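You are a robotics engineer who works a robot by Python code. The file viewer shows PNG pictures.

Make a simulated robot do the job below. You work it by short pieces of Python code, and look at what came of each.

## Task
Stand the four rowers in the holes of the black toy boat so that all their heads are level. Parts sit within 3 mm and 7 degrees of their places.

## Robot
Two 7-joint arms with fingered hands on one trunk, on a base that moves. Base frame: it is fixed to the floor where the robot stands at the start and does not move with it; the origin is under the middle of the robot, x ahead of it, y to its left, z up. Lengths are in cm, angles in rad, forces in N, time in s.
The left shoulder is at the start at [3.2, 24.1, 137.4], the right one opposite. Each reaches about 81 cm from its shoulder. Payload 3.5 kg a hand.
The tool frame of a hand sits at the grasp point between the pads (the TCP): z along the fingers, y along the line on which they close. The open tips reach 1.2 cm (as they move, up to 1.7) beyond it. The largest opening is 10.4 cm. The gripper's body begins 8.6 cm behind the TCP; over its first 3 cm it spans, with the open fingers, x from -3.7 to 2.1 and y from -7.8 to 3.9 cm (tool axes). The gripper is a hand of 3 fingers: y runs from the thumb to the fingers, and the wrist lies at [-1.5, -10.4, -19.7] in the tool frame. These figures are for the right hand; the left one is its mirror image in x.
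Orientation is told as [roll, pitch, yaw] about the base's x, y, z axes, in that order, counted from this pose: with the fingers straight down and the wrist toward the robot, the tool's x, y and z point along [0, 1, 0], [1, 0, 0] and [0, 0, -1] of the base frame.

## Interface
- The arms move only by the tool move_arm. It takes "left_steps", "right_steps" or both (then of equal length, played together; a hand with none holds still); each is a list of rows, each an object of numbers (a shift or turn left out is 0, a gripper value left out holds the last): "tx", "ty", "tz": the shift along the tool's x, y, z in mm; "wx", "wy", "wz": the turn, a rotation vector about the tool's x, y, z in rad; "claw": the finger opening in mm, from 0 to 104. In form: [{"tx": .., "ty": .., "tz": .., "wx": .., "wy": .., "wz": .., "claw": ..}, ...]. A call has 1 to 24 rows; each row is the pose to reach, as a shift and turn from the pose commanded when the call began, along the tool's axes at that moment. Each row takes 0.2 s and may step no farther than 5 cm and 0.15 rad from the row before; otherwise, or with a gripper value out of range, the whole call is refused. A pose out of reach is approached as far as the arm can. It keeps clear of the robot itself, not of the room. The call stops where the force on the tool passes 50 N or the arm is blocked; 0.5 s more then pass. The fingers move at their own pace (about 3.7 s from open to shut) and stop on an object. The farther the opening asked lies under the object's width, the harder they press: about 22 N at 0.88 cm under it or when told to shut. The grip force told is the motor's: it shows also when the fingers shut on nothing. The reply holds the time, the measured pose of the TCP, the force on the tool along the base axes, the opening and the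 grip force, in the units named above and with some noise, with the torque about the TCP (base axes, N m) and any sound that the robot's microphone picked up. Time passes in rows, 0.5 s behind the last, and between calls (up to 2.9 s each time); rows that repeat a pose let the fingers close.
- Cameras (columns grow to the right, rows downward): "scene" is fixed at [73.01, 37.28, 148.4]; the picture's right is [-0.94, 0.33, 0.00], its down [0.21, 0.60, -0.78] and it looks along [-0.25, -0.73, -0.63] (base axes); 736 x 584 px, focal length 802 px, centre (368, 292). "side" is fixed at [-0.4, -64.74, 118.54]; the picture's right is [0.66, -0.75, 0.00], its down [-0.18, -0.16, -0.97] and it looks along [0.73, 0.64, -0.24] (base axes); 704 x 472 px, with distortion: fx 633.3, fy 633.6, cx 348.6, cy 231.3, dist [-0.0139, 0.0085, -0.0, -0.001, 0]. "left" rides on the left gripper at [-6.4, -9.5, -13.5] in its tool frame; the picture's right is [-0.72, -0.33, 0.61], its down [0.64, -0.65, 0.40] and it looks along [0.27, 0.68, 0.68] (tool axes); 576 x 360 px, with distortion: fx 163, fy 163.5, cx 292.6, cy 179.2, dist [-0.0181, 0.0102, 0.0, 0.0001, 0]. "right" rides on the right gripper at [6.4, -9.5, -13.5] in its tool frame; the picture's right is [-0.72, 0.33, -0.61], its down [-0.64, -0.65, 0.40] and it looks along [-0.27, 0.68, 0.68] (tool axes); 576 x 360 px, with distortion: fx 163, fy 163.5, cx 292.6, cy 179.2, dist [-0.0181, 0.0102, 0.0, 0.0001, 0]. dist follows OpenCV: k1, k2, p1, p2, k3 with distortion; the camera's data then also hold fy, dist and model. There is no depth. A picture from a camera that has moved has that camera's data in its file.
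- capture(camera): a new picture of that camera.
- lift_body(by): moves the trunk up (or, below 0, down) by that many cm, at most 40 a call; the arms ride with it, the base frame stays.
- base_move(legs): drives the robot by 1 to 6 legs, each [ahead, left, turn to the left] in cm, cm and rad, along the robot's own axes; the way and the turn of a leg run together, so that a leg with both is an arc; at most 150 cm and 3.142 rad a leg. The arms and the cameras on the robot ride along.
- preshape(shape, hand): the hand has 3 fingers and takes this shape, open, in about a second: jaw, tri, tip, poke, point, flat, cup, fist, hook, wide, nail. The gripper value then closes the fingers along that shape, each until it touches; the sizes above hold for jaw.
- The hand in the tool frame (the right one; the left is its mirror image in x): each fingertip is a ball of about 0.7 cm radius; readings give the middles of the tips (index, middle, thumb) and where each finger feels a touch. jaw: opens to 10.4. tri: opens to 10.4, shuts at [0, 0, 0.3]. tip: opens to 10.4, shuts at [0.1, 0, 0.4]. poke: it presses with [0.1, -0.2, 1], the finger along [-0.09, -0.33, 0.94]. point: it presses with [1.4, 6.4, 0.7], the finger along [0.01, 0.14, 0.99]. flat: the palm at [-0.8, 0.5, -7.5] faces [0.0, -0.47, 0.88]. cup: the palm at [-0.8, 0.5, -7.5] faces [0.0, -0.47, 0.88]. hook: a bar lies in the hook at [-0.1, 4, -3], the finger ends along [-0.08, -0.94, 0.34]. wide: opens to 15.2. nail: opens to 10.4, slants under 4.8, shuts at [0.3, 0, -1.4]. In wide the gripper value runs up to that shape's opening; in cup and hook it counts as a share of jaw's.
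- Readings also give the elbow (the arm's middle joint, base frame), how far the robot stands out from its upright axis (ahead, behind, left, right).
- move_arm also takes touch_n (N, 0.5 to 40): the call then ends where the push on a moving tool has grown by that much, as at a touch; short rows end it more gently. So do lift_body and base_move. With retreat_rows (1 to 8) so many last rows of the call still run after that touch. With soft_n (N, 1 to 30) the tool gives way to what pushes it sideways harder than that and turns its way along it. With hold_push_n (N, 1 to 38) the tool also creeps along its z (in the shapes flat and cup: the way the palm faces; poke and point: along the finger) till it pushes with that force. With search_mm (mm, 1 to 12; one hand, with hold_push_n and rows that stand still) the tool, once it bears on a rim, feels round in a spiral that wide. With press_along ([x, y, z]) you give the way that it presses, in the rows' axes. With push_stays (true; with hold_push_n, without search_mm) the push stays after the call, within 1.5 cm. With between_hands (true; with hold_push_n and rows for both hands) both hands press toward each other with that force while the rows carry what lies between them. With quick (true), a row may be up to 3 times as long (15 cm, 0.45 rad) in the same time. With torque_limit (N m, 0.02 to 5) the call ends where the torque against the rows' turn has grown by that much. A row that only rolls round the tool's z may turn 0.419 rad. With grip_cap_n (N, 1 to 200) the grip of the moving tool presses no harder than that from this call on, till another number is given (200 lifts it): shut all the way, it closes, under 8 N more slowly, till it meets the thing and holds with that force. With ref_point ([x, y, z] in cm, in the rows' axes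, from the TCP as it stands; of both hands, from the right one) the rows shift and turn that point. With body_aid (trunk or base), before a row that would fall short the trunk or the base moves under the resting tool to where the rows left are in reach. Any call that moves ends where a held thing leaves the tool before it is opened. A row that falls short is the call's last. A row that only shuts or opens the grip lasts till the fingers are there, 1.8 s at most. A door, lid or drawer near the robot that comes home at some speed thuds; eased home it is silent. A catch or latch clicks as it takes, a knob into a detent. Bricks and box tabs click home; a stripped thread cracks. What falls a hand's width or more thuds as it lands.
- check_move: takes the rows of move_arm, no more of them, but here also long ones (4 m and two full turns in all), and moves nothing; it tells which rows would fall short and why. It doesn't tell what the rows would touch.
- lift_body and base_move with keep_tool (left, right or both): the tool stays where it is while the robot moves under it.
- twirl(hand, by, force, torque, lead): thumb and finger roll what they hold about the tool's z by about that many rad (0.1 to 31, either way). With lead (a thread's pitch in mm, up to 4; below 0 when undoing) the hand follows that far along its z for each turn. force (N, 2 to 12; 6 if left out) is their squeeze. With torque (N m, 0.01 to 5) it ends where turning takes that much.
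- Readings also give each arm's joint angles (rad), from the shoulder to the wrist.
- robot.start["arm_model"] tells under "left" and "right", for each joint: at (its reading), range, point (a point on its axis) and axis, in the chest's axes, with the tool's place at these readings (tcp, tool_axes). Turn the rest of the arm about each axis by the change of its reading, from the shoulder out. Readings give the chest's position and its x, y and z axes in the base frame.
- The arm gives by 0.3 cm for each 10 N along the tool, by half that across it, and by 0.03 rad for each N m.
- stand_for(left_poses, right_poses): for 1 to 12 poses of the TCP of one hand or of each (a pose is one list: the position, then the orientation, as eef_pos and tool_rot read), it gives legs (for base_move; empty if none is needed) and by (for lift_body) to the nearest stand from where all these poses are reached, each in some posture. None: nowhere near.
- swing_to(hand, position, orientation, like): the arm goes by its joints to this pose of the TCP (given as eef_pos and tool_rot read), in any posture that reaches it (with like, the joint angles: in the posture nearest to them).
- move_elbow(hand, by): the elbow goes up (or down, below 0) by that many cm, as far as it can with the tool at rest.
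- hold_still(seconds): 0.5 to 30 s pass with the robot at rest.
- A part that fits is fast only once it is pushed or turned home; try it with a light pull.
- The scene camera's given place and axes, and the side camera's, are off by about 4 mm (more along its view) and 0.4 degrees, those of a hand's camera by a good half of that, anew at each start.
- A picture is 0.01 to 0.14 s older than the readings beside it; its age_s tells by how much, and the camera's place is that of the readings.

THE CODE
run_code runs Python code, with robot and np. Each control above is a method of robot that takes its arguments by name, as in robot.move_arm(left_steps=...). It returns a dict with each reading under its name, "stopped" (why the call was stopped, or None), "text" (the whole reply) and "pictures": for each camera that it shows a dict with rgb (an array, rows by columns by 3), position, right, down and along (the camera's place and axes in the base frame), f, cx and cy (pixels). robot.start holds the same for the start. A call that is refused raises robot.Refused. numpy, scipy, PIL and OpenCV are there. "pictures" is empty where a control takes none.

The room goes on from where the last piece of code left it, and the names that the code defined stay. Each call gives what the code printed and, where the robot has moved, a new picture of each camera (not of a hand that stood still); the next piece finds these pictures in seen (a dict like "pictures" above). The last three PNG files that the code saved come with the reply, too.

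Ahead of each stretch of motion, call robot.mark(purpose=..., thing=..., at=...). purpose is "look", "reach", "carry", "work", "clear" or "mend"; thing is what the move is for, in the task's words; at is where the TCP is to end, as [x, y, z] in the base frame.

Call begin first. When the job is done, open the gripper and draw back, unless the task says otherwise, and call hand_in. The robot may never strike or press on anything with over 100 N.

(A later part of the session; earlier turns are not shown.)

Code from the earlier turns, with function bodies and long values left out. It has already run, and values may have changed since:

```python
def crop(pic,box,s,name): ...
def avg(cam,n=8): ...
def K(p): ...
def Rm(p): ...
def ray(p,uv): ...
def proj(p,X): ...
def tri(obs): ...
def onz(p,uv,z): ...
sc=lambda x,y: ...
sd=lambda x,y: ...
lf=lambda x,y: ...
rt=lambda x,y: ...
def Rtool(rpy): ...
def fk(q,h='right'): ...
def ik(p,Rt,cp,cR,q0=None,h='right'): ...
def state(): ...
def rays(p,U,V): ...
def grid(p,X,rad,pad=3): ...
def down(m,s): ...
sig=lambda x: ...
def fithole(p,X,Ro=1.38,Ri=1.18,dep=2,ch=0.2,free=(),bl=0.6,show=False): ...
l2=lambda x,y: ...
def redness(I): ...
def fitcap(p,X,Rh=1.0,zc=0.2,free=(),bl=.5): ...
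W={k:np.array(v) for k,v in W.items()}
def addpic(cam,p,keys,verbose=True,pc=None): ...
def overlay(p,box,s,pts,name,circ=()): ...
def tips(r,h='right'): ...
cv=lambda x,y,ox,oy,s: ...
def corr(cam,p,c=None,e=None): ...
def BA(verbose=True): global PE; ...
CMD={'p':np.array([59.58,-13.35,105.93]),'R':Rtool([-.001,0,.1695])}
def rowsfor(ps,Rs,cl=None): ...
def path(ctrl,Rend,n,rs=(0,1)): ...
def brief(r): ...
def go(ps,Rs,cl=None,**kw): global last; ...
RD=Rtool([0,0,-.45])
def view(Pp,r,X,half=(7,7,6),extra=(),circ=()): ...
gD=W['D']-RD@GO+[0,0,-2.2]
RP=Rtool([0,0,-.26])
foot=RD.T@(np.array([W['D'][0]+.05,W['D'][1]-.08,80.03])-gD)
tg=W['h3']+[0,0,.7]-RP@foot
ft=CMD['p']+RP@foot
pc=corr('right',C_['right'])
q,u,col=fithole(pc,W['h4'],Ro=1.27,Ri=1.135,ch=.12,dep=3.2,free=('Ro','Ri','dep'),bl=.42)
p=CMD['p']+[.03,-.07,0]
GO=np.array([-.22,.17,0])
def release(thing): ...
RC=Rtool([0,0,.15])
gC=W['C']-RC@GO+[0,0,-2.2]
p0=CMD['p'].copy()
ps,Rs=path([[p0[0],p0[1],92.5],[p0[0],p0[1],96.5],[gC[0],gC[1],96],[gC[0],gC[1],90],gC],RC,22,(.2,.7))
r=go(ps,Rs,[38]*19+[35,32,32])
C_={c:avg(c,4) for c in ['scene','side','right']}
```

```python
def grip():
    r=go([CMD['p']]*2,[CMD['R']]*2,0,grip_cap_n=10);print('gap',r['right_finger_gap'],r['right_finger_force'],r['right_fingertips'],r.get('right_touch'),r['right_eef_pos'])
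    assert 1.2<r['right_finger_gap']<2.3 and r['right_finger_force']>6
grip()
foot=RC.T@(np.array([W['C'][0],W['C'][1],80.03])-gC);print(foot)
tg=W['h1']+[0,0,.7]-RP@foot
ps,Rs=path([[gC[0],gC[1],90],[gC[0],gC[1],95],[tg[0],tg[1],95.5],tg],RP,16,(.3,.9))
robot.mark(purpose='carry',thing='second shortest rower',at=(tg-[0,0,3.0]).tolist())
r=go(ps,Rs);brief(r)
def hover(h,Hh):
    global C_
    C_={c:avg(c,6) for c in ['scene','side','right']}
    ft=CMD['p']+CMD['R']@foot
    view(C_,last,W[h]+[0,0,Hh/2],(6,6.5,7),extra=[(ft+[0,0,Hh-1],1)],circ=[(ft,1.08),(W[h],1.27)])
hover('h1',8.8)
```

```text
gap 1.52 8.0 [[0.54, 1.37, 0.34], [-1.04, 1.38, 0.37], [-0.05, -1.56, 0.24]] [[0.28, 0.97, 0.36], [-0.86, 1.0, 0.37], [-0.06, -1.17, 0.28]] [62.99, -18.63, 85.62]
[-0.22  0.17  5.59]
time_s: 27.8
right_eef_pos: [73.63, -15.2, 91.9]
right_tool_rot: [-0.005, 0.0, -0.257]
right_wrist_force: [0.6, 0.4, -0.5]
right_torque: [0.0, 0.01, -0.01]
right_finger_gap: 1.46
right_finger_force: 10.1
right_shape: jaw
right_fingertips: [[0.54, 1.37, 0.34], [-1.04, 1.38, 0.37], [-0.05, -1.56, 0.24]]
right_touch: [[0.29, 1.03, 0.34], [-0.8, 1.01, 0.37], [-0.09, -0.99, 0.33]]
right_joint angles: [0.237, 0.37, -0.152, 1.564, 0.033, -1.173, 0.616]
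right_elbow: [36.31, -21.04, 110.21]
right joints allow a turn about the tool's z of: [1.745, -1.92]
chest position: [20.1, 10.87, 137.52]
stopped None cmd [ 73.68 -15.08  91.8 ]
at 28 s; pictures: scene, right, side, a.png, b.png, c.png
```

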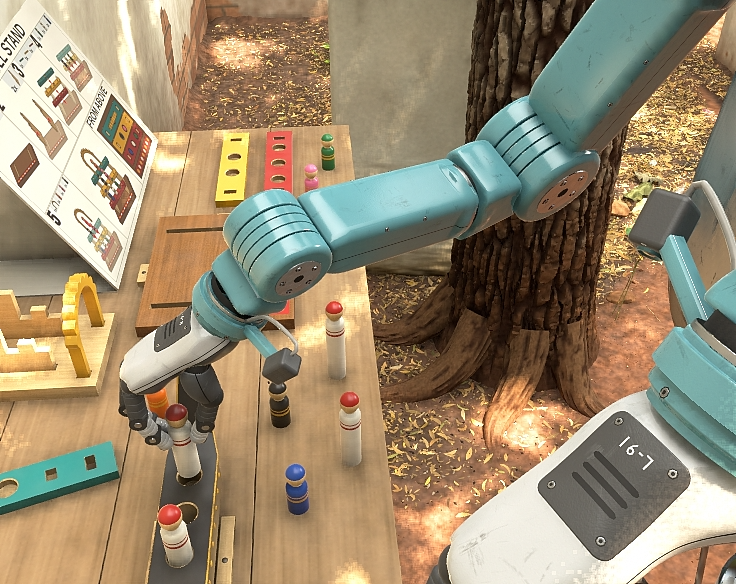

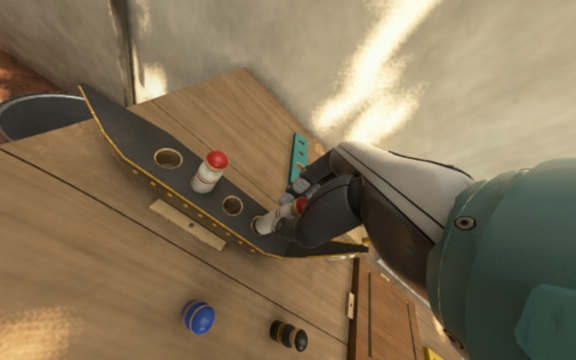

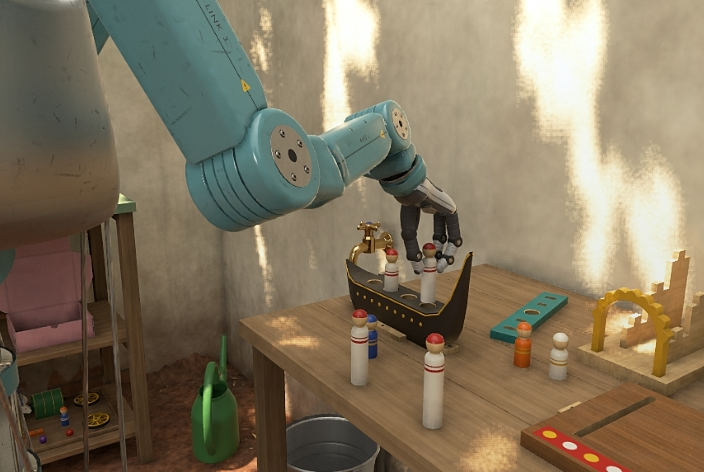

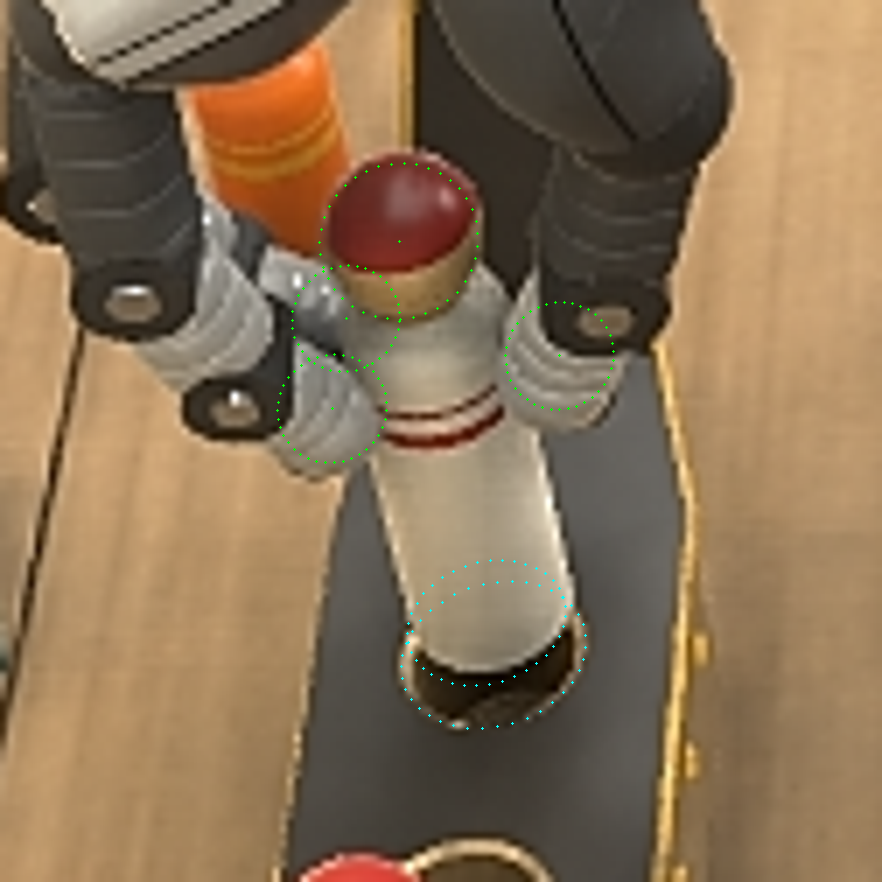

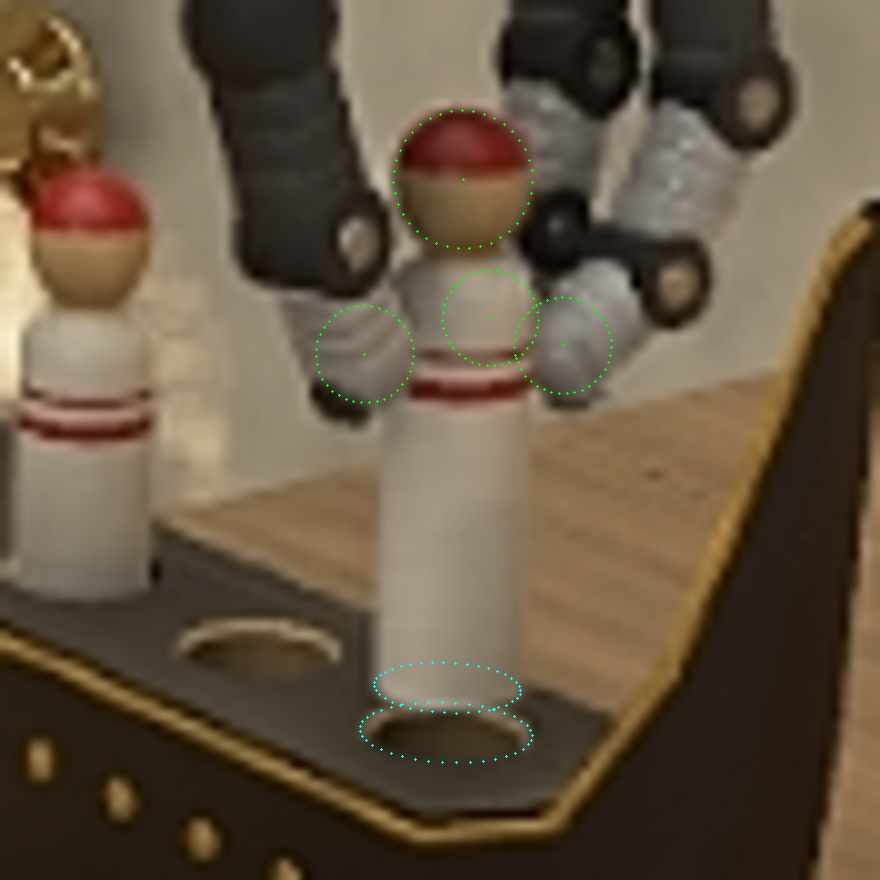

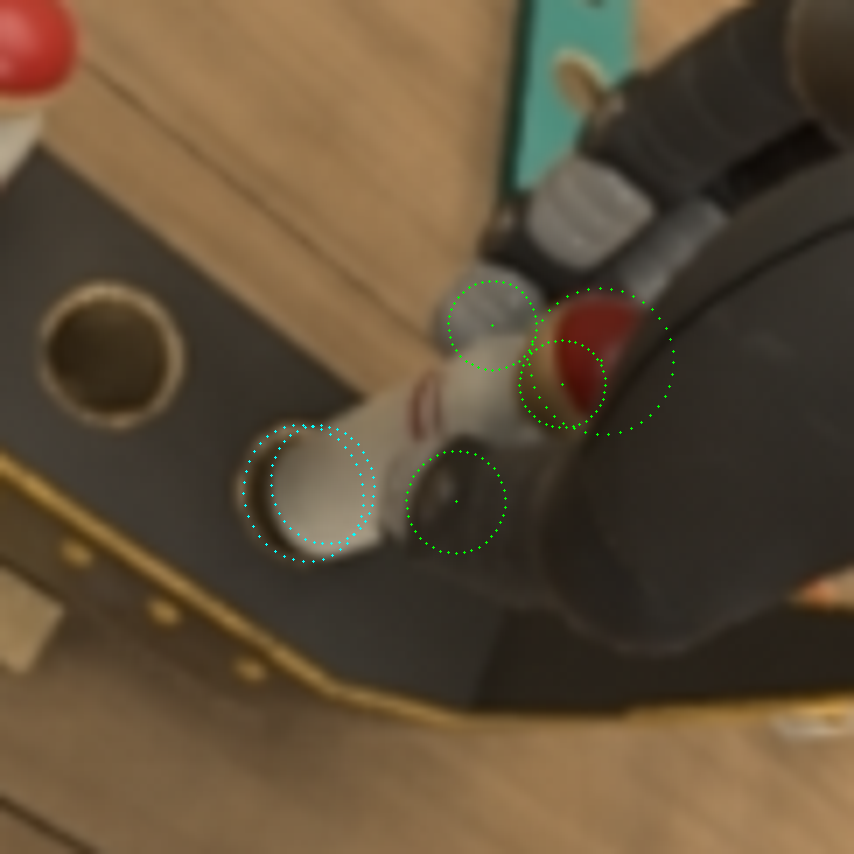

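```python
def insert(h,dxy):
    global C_
    p=CMD['p']+[dxy[0],dxy[1],0];R=CMD['R']
    zs=[p[2]-.2,p[2]-.45,p[2]-.75,p[2]-1.1]+list(np.arange(p[2]-1.55,89.2,-.48))+[89.05,88.9,88.78,88.68]
    r=go([[p[0],p[1],z] for z in zs],[R]*len(zs),touch_n=4);brief(r)
    if r['stopped']: CMD['p']=np.array([p[0],p[1],r['right_eef_pos'][2]]);CMD['R']=R
    C_={c:avg(c,4) for c in ['scene','side','right']}
    view(C_,r,W[h]+[0,0,3],(6,8,9),extra=[(W[h]+[0,0,5.5],1)],circ=[(W[h],1.27)])
insert('h1',(.12,.15))
```

```text
time_s: 30.5
right_eef_pos: [73.73, -14.91, 88.89]
right_tool_rot: [-0.005, 0.0, -0.257]
right_wrist_force: [0.1, -0.5, 2.6]
right_torque: [-0.03, 0.03, 0.04]
right_finger_gap: 1.46
right_finger_force: 10.2
right_shape: jaw
right_fingertips: [[0.54, 1.37, 0.34], [-1.08, 1.38, 0.3], [0.17, -1.58, 0.41]]
right_touch: [[0.38, 0.88, 0.35], [-0.83, 1.0, 0.45], [-0.11, -0.93, 0.25]]
right_joint angles: [0.237, 0.344, -0.166, 1.461, 0.002, -1.073, 0.63]
right_elbow: [36.2, -20.3, 110.1]
right joints allow a turn about the tool's z of: [1.571, -1.745]
chest position: [20.07, 10.88, 137.52]
stopped None cmd [ 73.8  -14.93  88.68]
at 31 s; pictures: scene, right, side, a.png, b.png, c.png
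```

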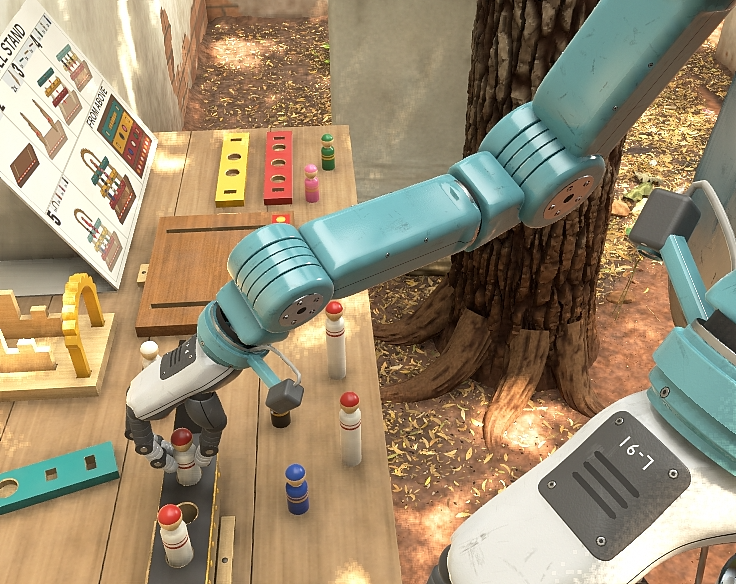

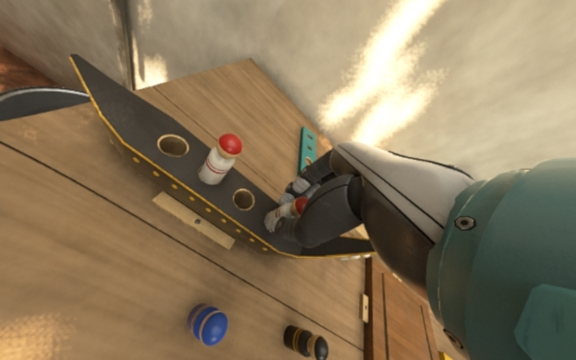

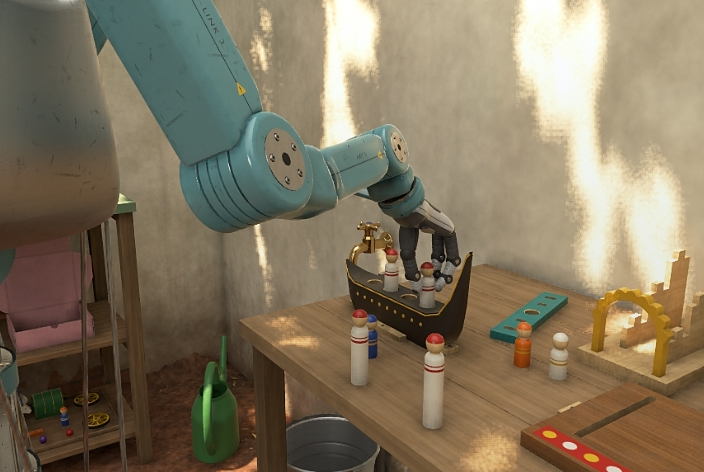

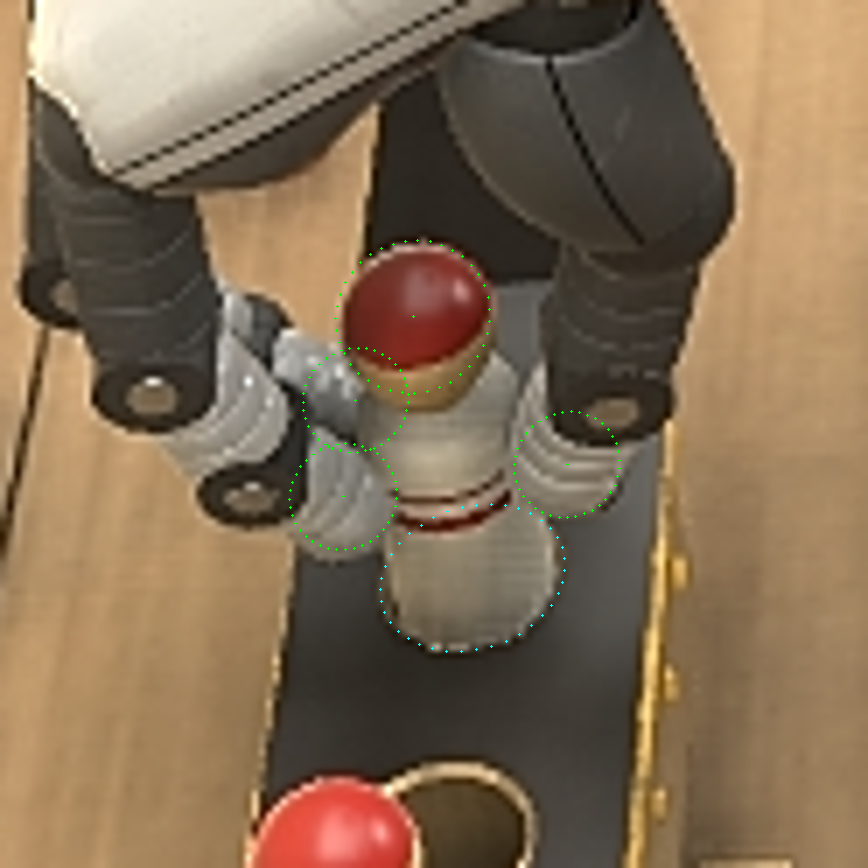

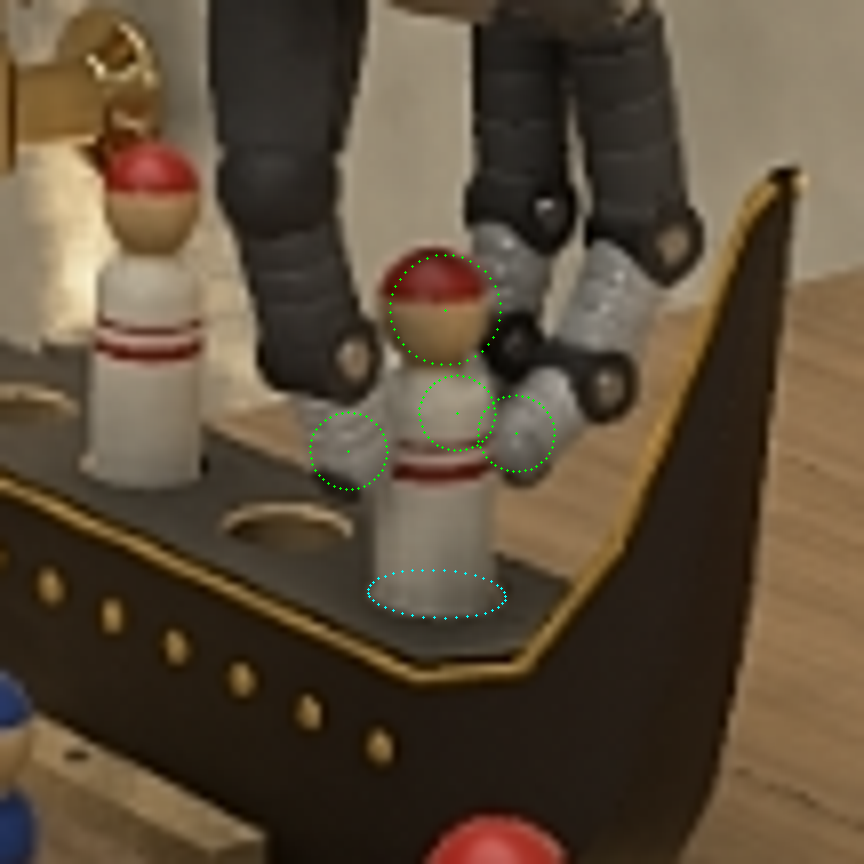

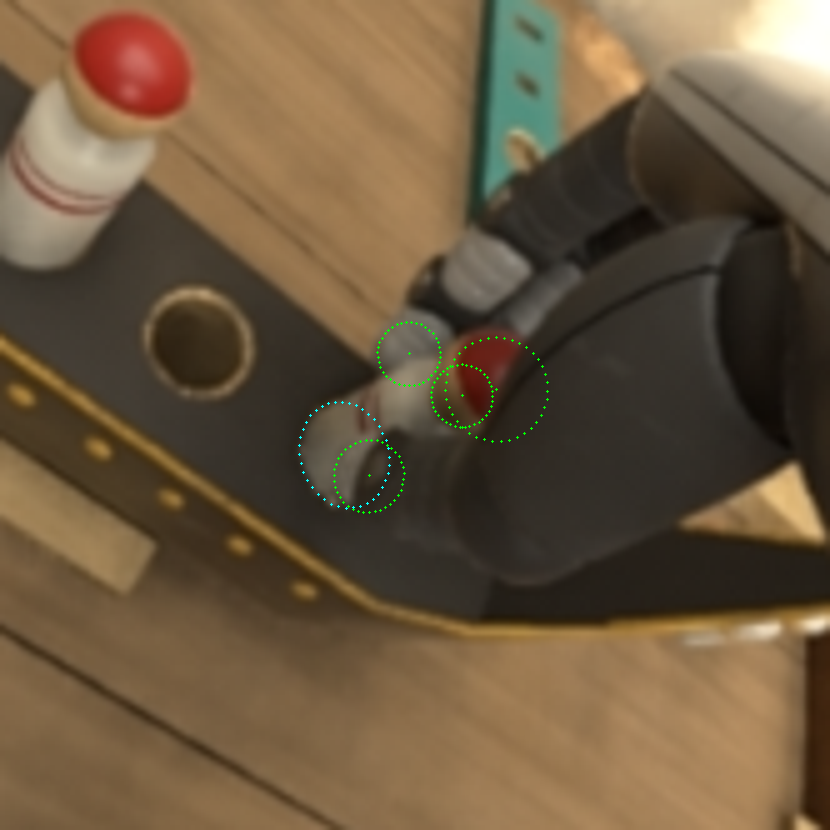

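```python
release('second shortest rower')
gB=W['B']-RP@GO+[0,0,-2.2];p0=CMD['p'].copy()
ps,Rs=path([[p0[0],p0[1],92.5],[p0[0],p0[1],96.5],[gB[0],gB[1],96],[gB[0],gB[1],91],gB],RP,20)
c=robot.check_move(right_steps=rowsfor(ps,Rs,38));assert 'every row is in reach' in c['text'],c['text']
robot.mark(purpose='reach',thing='second tallest rower',at=gB.tolist())
r=go(ps,Rs,[38]*17+[35,32,32]);brief(r)
C_={c:avg(c,4) for c in ['scene','side','right']}
view(C_,r,W['B']+[0,0,-2],(8,8,8),extra=[(W['B'],1)],circ=[([*W['B'][:2],80],1.08)])
```

```text
gap 3.74 None [73.75, -14.9, 88.88]
time_s: 36.5
right_eef_pos: [56.74, -16.28, 86.86]
right_tool_rot: [-0.005, 0.0, -0.257]
right_wrist_force: [-0.1, 0.3, 0.6]
right_torque: [-0.01, 0.0, 0.01]
right_finger_gap: 3.42
right_finger_force: 0.1
right_shape: jaw
right_fingertips: [[0.57, 2.32, 0.37], [-1.11, 2.44, 0.26], [0.03, -2.32, 0.18]]
right_joint angles: [-0.347, 0.375, -0.084, 1.962, -0.12, -1.035, 0.768]
right_elbow: [20.6, -24.31, 110.56]
right joints allow a turn about the tool's z of: [0.698, -1.047]
chest position: [19.98, 10.9, 137.64]
stopped None cmd [ 56.84 -16.13  86.73]
at 36 s; pictures: scene, right, side, a.png, b.png, c.png
```

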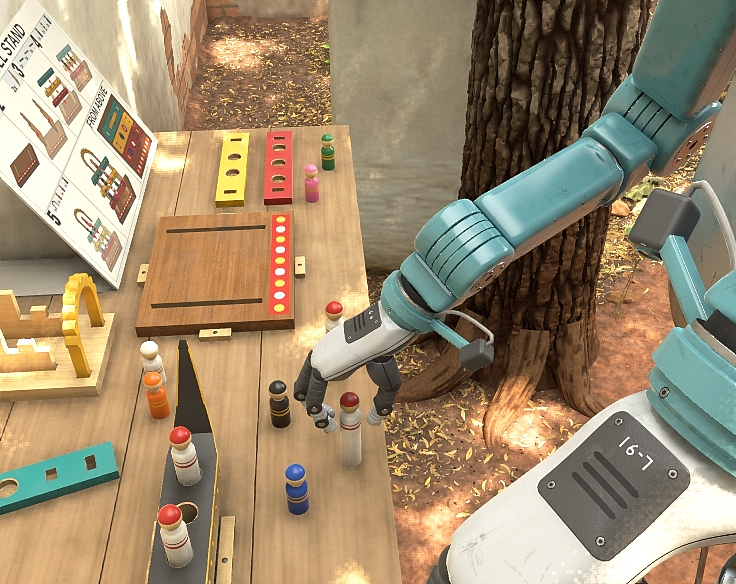

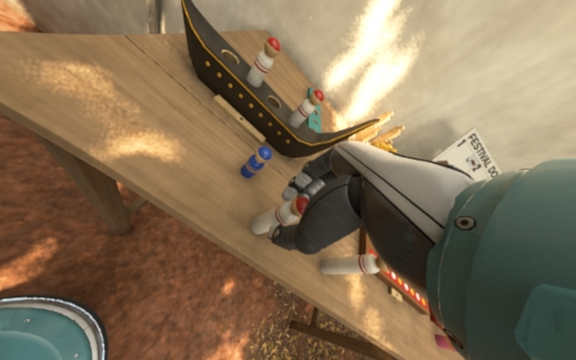

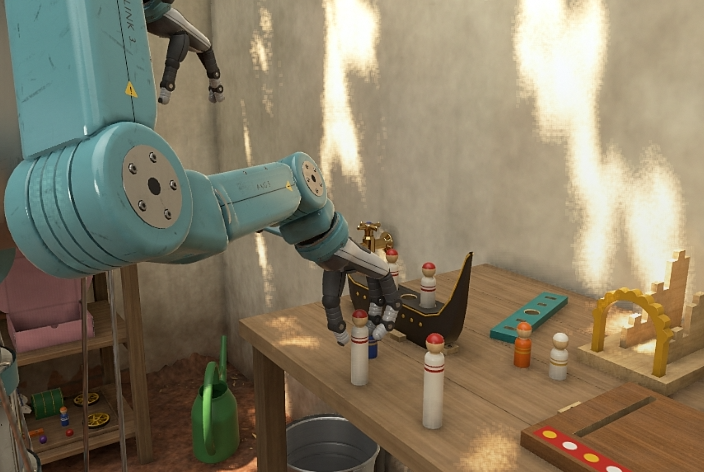

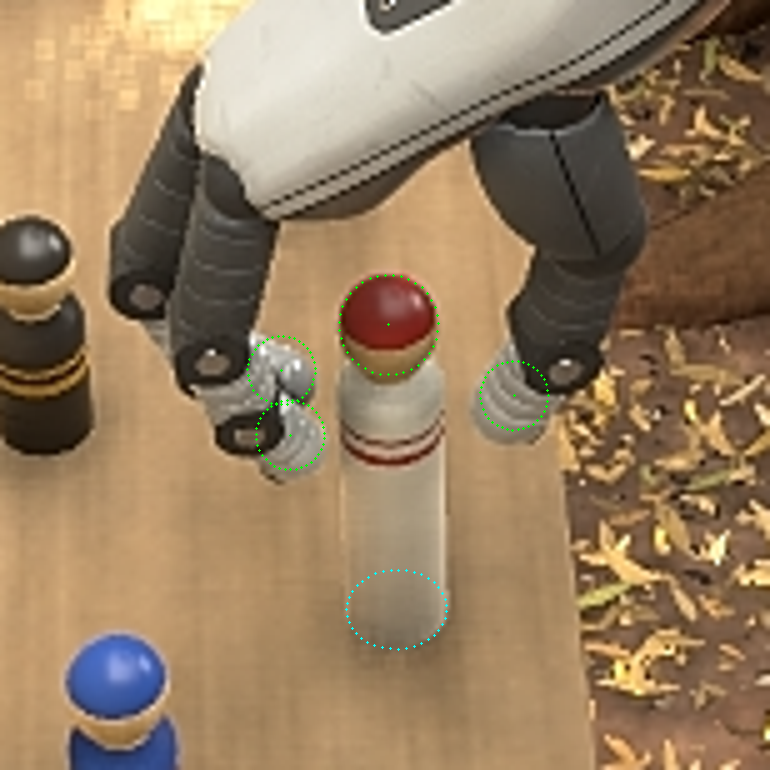

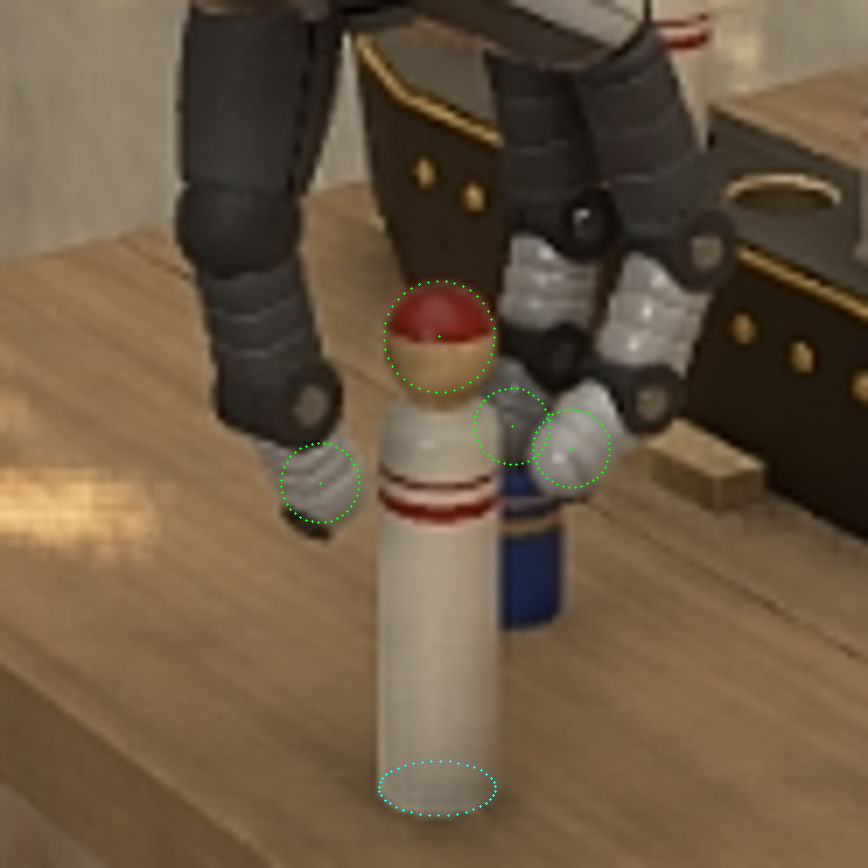

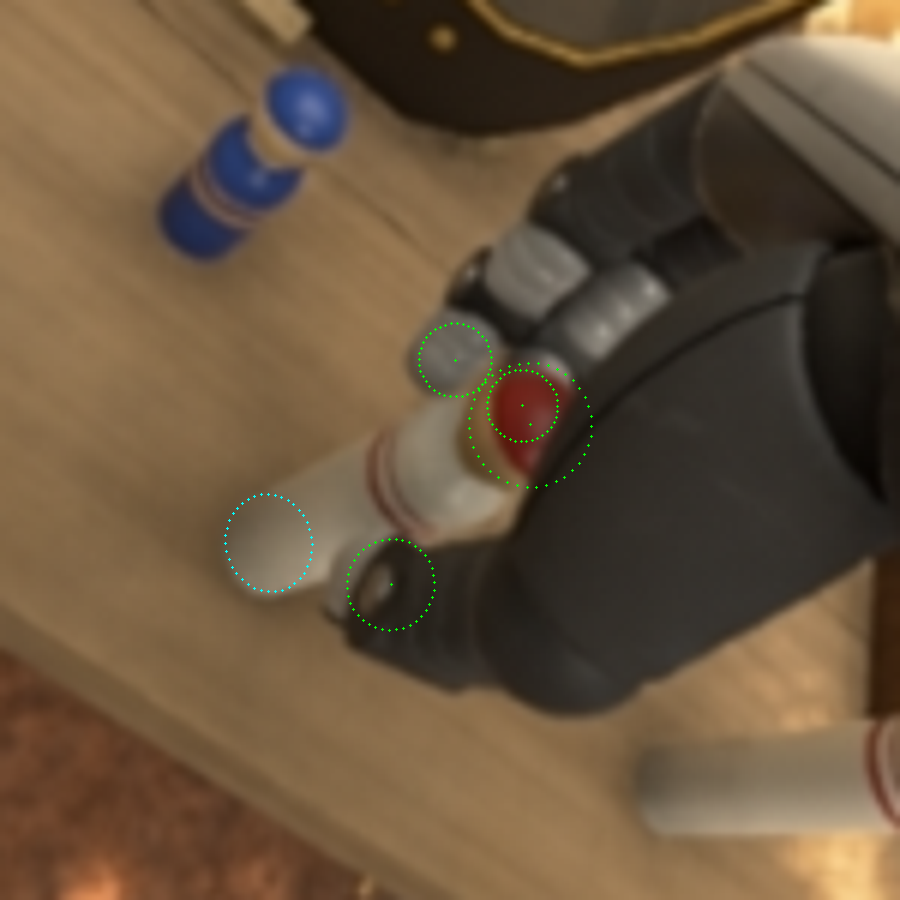

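```python
grip()
foot=RP.T@(np.array([W['B'][0],W['B'][1],80.0])-gB);print(foot)
tg=W['h4']+[0,0,.7]-RP@foot
ps,Rs=path([[gB[0],gB[1],90],[gB[0]+.5,gB[1]+1,96.5],[tg[0]-7,tg[1]-.3,96.8],[tg[0],tg[1],96.5],tg],RP,20);print(ps)
c=robot.check_move(right_steps=rowsfor(list(ps)+[tg-[0,0,4.3]],Rs+[RP]));assert 'every row is in reach' in c['text'],c['text']
robot.mark(purpose='carry',thing='second tallest rower',at=[tg[0],tg[1],88.8])
r=go(ps,Rs);brief(r)
hover('h4',9.9)
Lp=avg('left',6);ft=CMD['p']+RP@foot
overlay(corr('left',Lp),(425,85,505,155),12,[(ft+[0,0,8.9],1)],'a.png',[(ft,1.08),(W['h4'],1.27)]);
```

```text
gap 1.58 7.3 [[0.6, 1.21, 0.44], [-1.13, 1.42, 0.43], [0.0, -1.74, 0.27]] [[0.43, 0.81, 0.34], [-0.88, 0.93, 0.44], [-0.19, -1.04, 0.31]] [56.74, -16.27, 86.88]
[-0.22  0.17  6.73]
[[ 56.84 -16.12  87.28]
 [ 56.85 -16.1   88.21]
 [ 56.88 -16.04  89.48]
 [ 56.94 -15.91  91.03]
 [ 57.05 -15.69  92.83]
 [ 57.56 -15.05  94.64]
 [ 58.86 -13.69  95.72]
 [ 60.44 -12.1   96.28]
 [ 62.14 -10.41  96.56]
 [ 63.88  -8.7   96.65]
 [ 65.66  -7.03  96.69]
 [ 67.5   -5.48  96.72]
 [ 69.38  -4.13  96.72]
 [ 71.3   -3.07  96.71]
 [ 73.23  -2.5   96.66]
 [ 75.01  -2.42  96.39]
 [ 76.29  -2.36  95.53]
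 [ 76.87  -2.34  94.41]
 [ 77.03  -2.33  93.49]
 [ 77.06  -2.33  92.94]]
time_s: 42.7
right_eef_pos: [76.97, -2.39, 92.91]
right_tool_rot: [0.004, 0.003, -0.258]
right_wrist_force: [-0.7, -0.2, -0.6]
right_torque: [-0.01, -0.03, 0.0]
right_finger_gap: 1.69
right_finger_force: 7.0
right_shape: jaw
right_fingertips: [[0.6, 1.21, 0.44], [-1.15, 1.33, 0.38], [0.1, -1.68, 0.23]]
right_touch: [[0.32, 0.78, 0.36], [-0.87, 0.79, 0.28], [-0.08, -1.25, 0.2]]
right_joint angles: [0.482, 0.202, -0.429, 1.358, -0.112, -1.248, 0.845]
right_elbow: [42.01, -14.67, 111.85]
right joints allow a turn about the tool's z of: [1.222, -1.745]
chest position: [19.99, 10.9, 137.64]
stopped None cmd [77.06 -2.33 92.94]
at 43 s; pictures: scene, right, side, b.png, c.png, a.png
```

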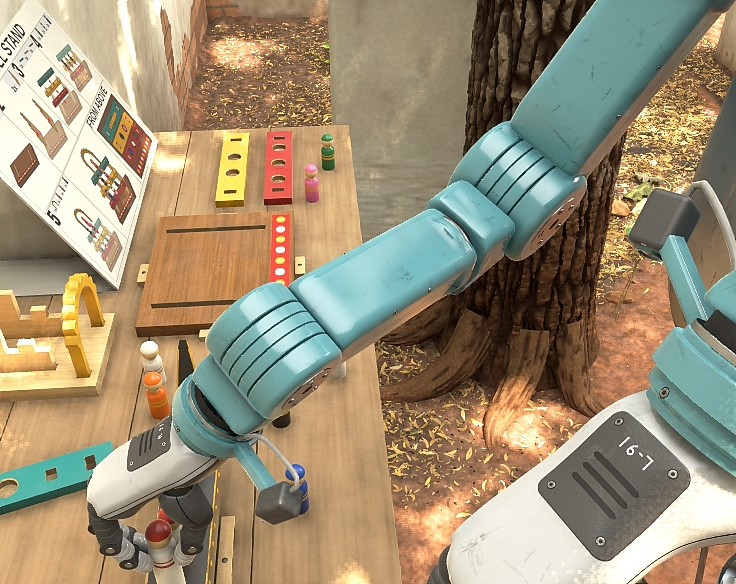

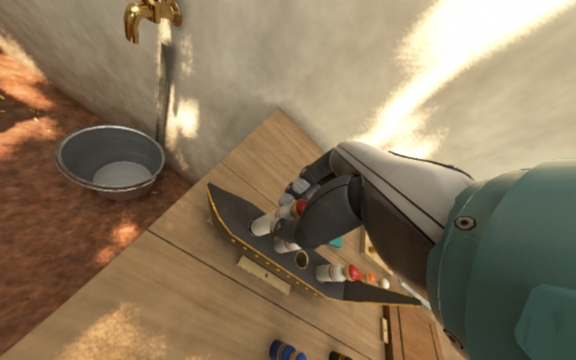

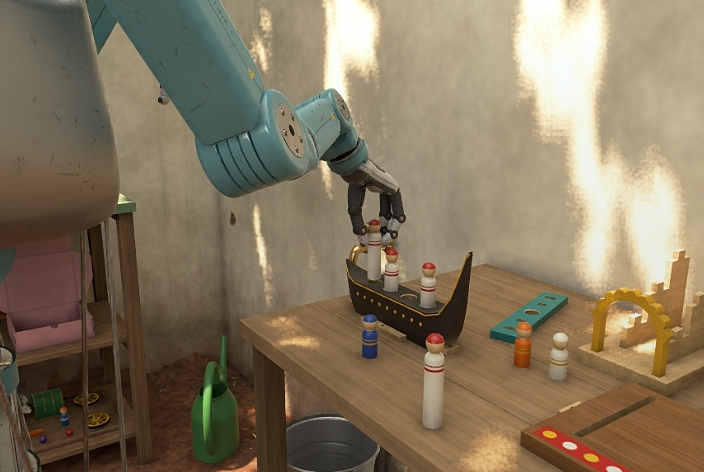

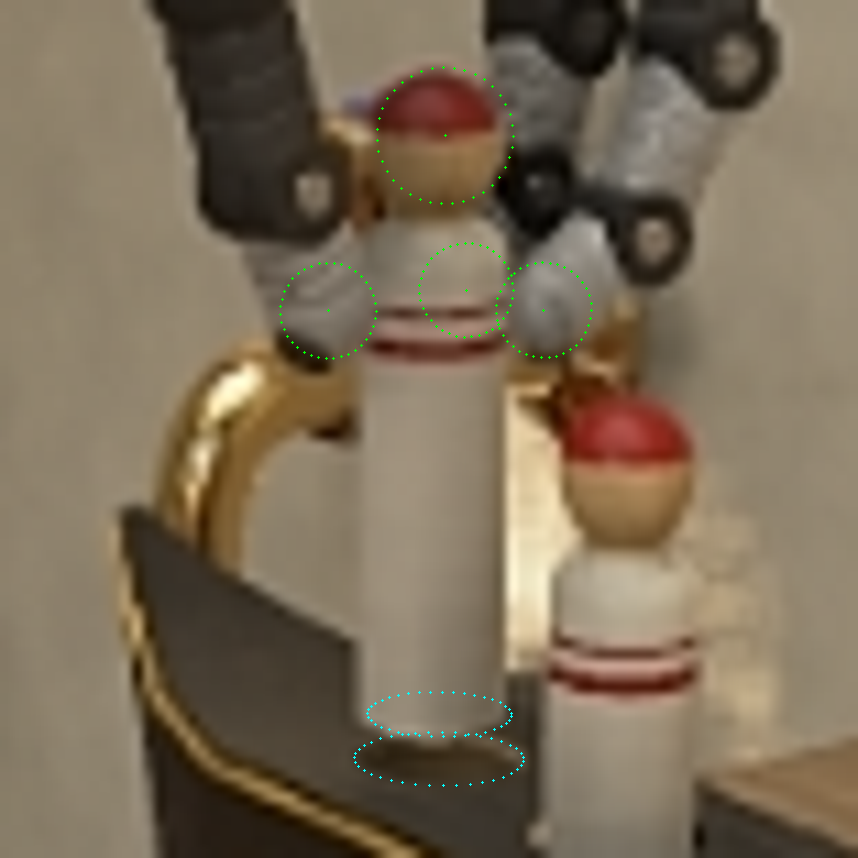

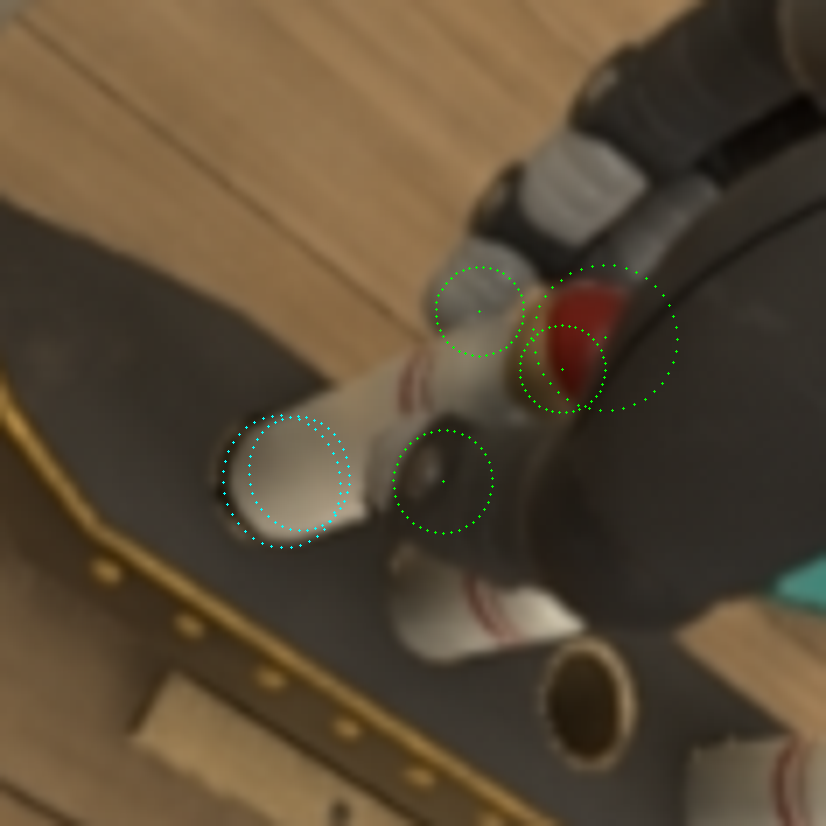

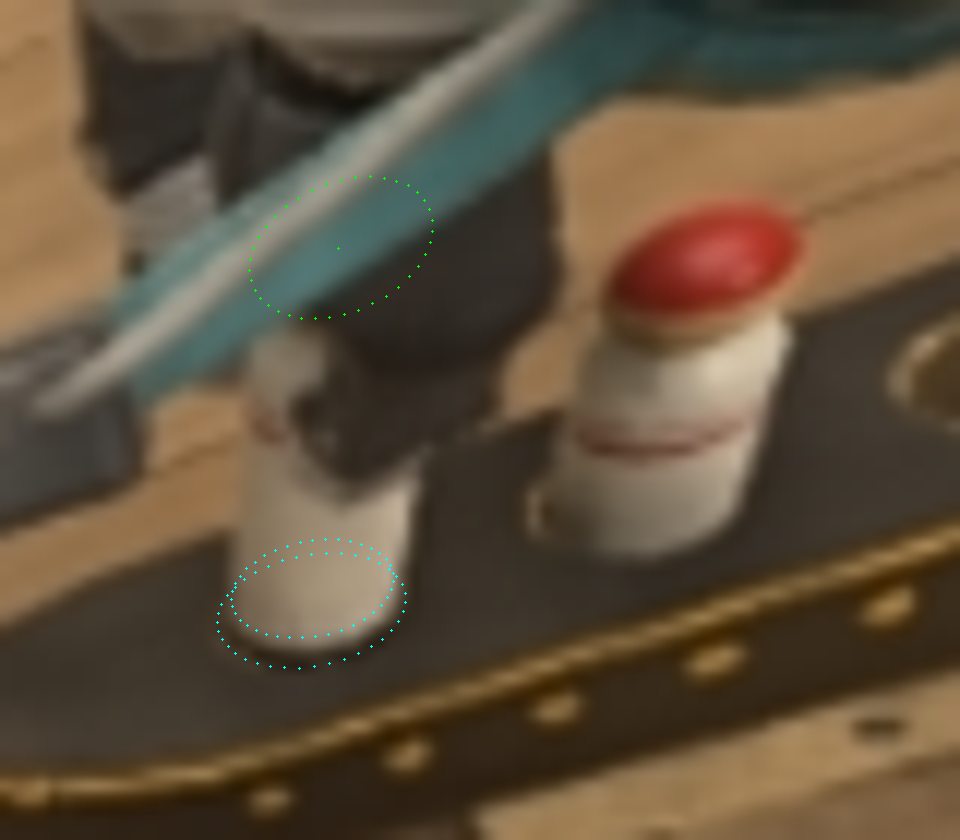

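```python
insert('h4',(.17,-.04))
```

```text
time_s: 45.8
right_eef_pos: [77.3, -2.37, 88.9]
right_tool_rot: [0.004, -0.001, -0.258]
right_wrist_force: [0.8, -0.4, 2.3]
right_torque: [-0.03, -0.01, -0.02]
right_finger_gap: 1.63
right_finger_force: 10.4
right_shape: jaw
right_fingertips: [[0.57, 1.15, 0.32], [-1.16, 1.39, 0.46], [-0.02, -1.66, 0.33]]
right_touch: [[0.21, 0.8, 0.39], [-0.91, 0.95, 0.34], [-0.21, -1.14, 0.23]]
right_joint angles: [0.499, 0.213, -0.506, 1.208, -0.108, -1.114, 0.932]
right_elbow: [42.38, -14.71, 111.59]
right joints allow a turn about the tool's z of: [0.873, -1.571]
chest position: [20.13, 11.04, 137.64]
stopped None cmd [77.23 -2.37 88.68]
at 46 s; pictures: scene, right, side, a.png, b.png, c.png
```

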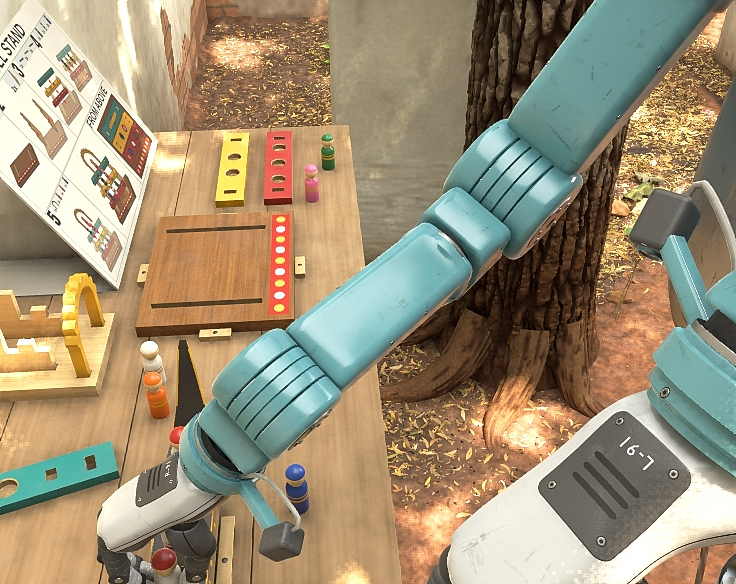

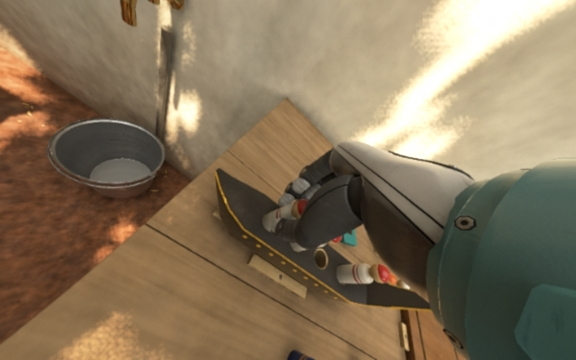

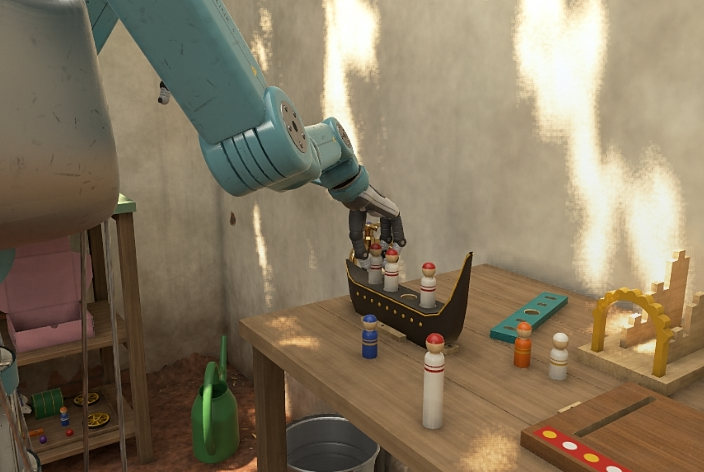

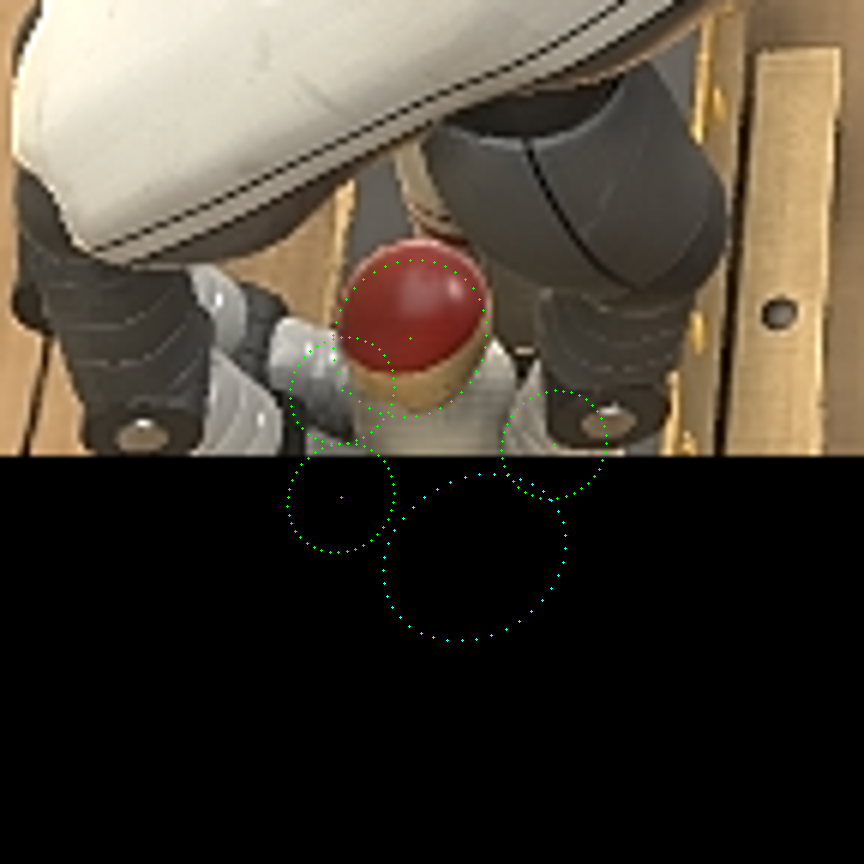

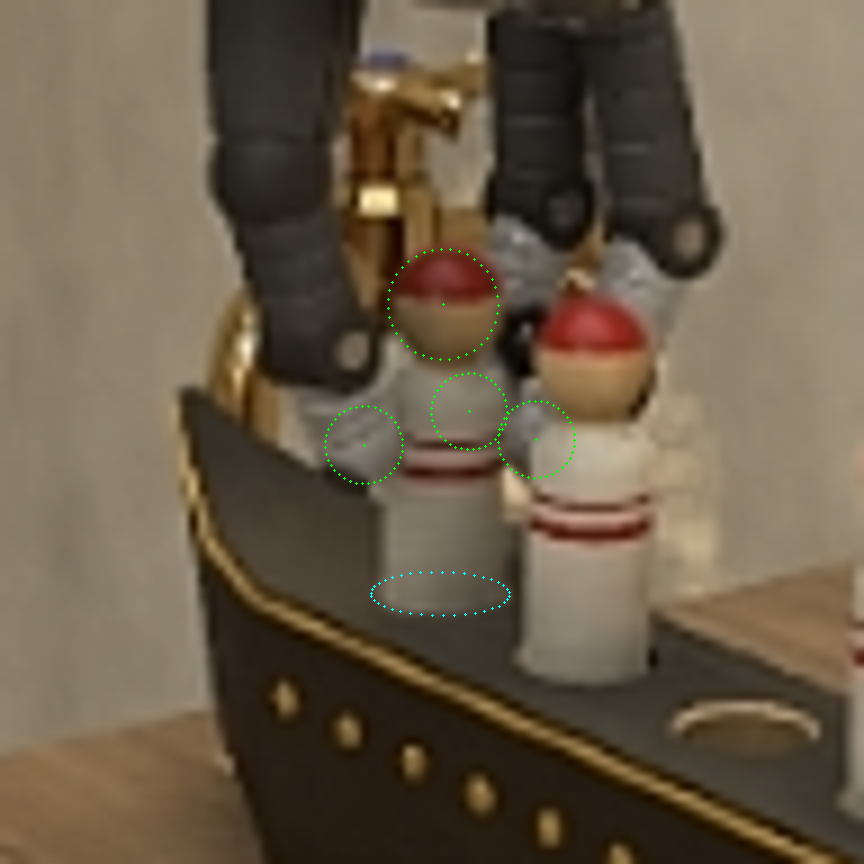

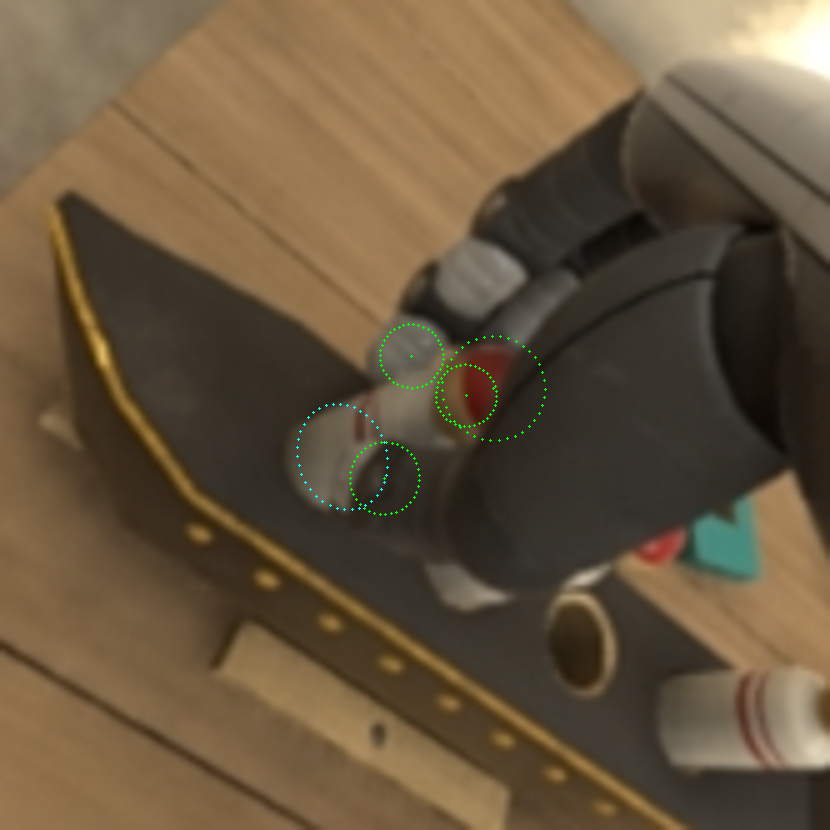

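```python
gA=W['A']-RP@GO+[0,0,-2.2];p0=CMD['p'].copy()
ps,Rs=path([[p0[0],p0[1],92.5],[p0[0],p0[1],97.3],[gA[0],gA[1],97.3],[gA[0],gA[1],92],gA],RP,24);print(ps[:8],ps[-8:])
c=robot.check_move(right_steps=rowsfor(ps,Rs,38));assert 'every row is in reach' in c['text'],c['text']
release('second tallest rower')
robot.mark(purpose='reach',thing='tallest rower',at=gA.tolist())
r=go(ps,Rs,[38]*22+[34,32]);brief(r)
C_={c:avg(c,4) for c in ['scene','side','right']}
view(C_,r,W['A']+[0,0,-3],(8,8,8),extra=[(W['A'],1)],circ=[([*W['A'][:2],80],1.08)])
```

```text
[[77.23 -2.37 89.29]
 [77.23 -2.37 90.28]
 [77.23 -2.37 91.62]
 [77.23 -2.37 93.26]
 [77.19 -2.41 95.17]
 [76.   -3.8  96.21]
 [74.5  -5.56 96.67]
 [72.86 -7.48 96.95]] [[ 56.73 -26.36  96.49]
 [ 55.25 -28.09  95.87]
 [ 54.45 -29.04  94.34]
 [ 54.45 -29.04  92.42]
 [ 54.45 -29.04  90.78]
 [ 54.45 -29.04  89.44]
 [ 54.45 -29.04  88.45]
 [ 54.45 -29.04  87.84]]
gap 3.68 None [77.17, -2.63, 88.79]
time_s: 52.3
right_eef_pos: [54.25, -29.01, 87.81]
right_tool_rot: [0.004, 0.001, -0.258]
right_wrist_force: [0.0, 0.3, -0.8]
right_torque: [-0.02, -0.01, 0.0]
right_finger_gap: 3.25
right_finger_force: 0.0
right_shape: jaw
right_fingertips: [[0.58, 2.34, 0.41], [-1.09, 2.3, 0.44], [-0.01, -2.4, 0.32]]
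right_joint angles: [-0.604, 0.702, 0.134, 1.915, 0.201, -0.771, 0.806]
right_elbow: [18.31, -33.7, 117.72]
right joints allow a turn about the tool's z of: [4.014, -0.698]
chest position: [20.15, 10.99, 137.63]
stopped None cmd [ 54.45 -29.04  87.84]
at 52 s; pictures: scene, right, side, a.png, b.png, c.png
```

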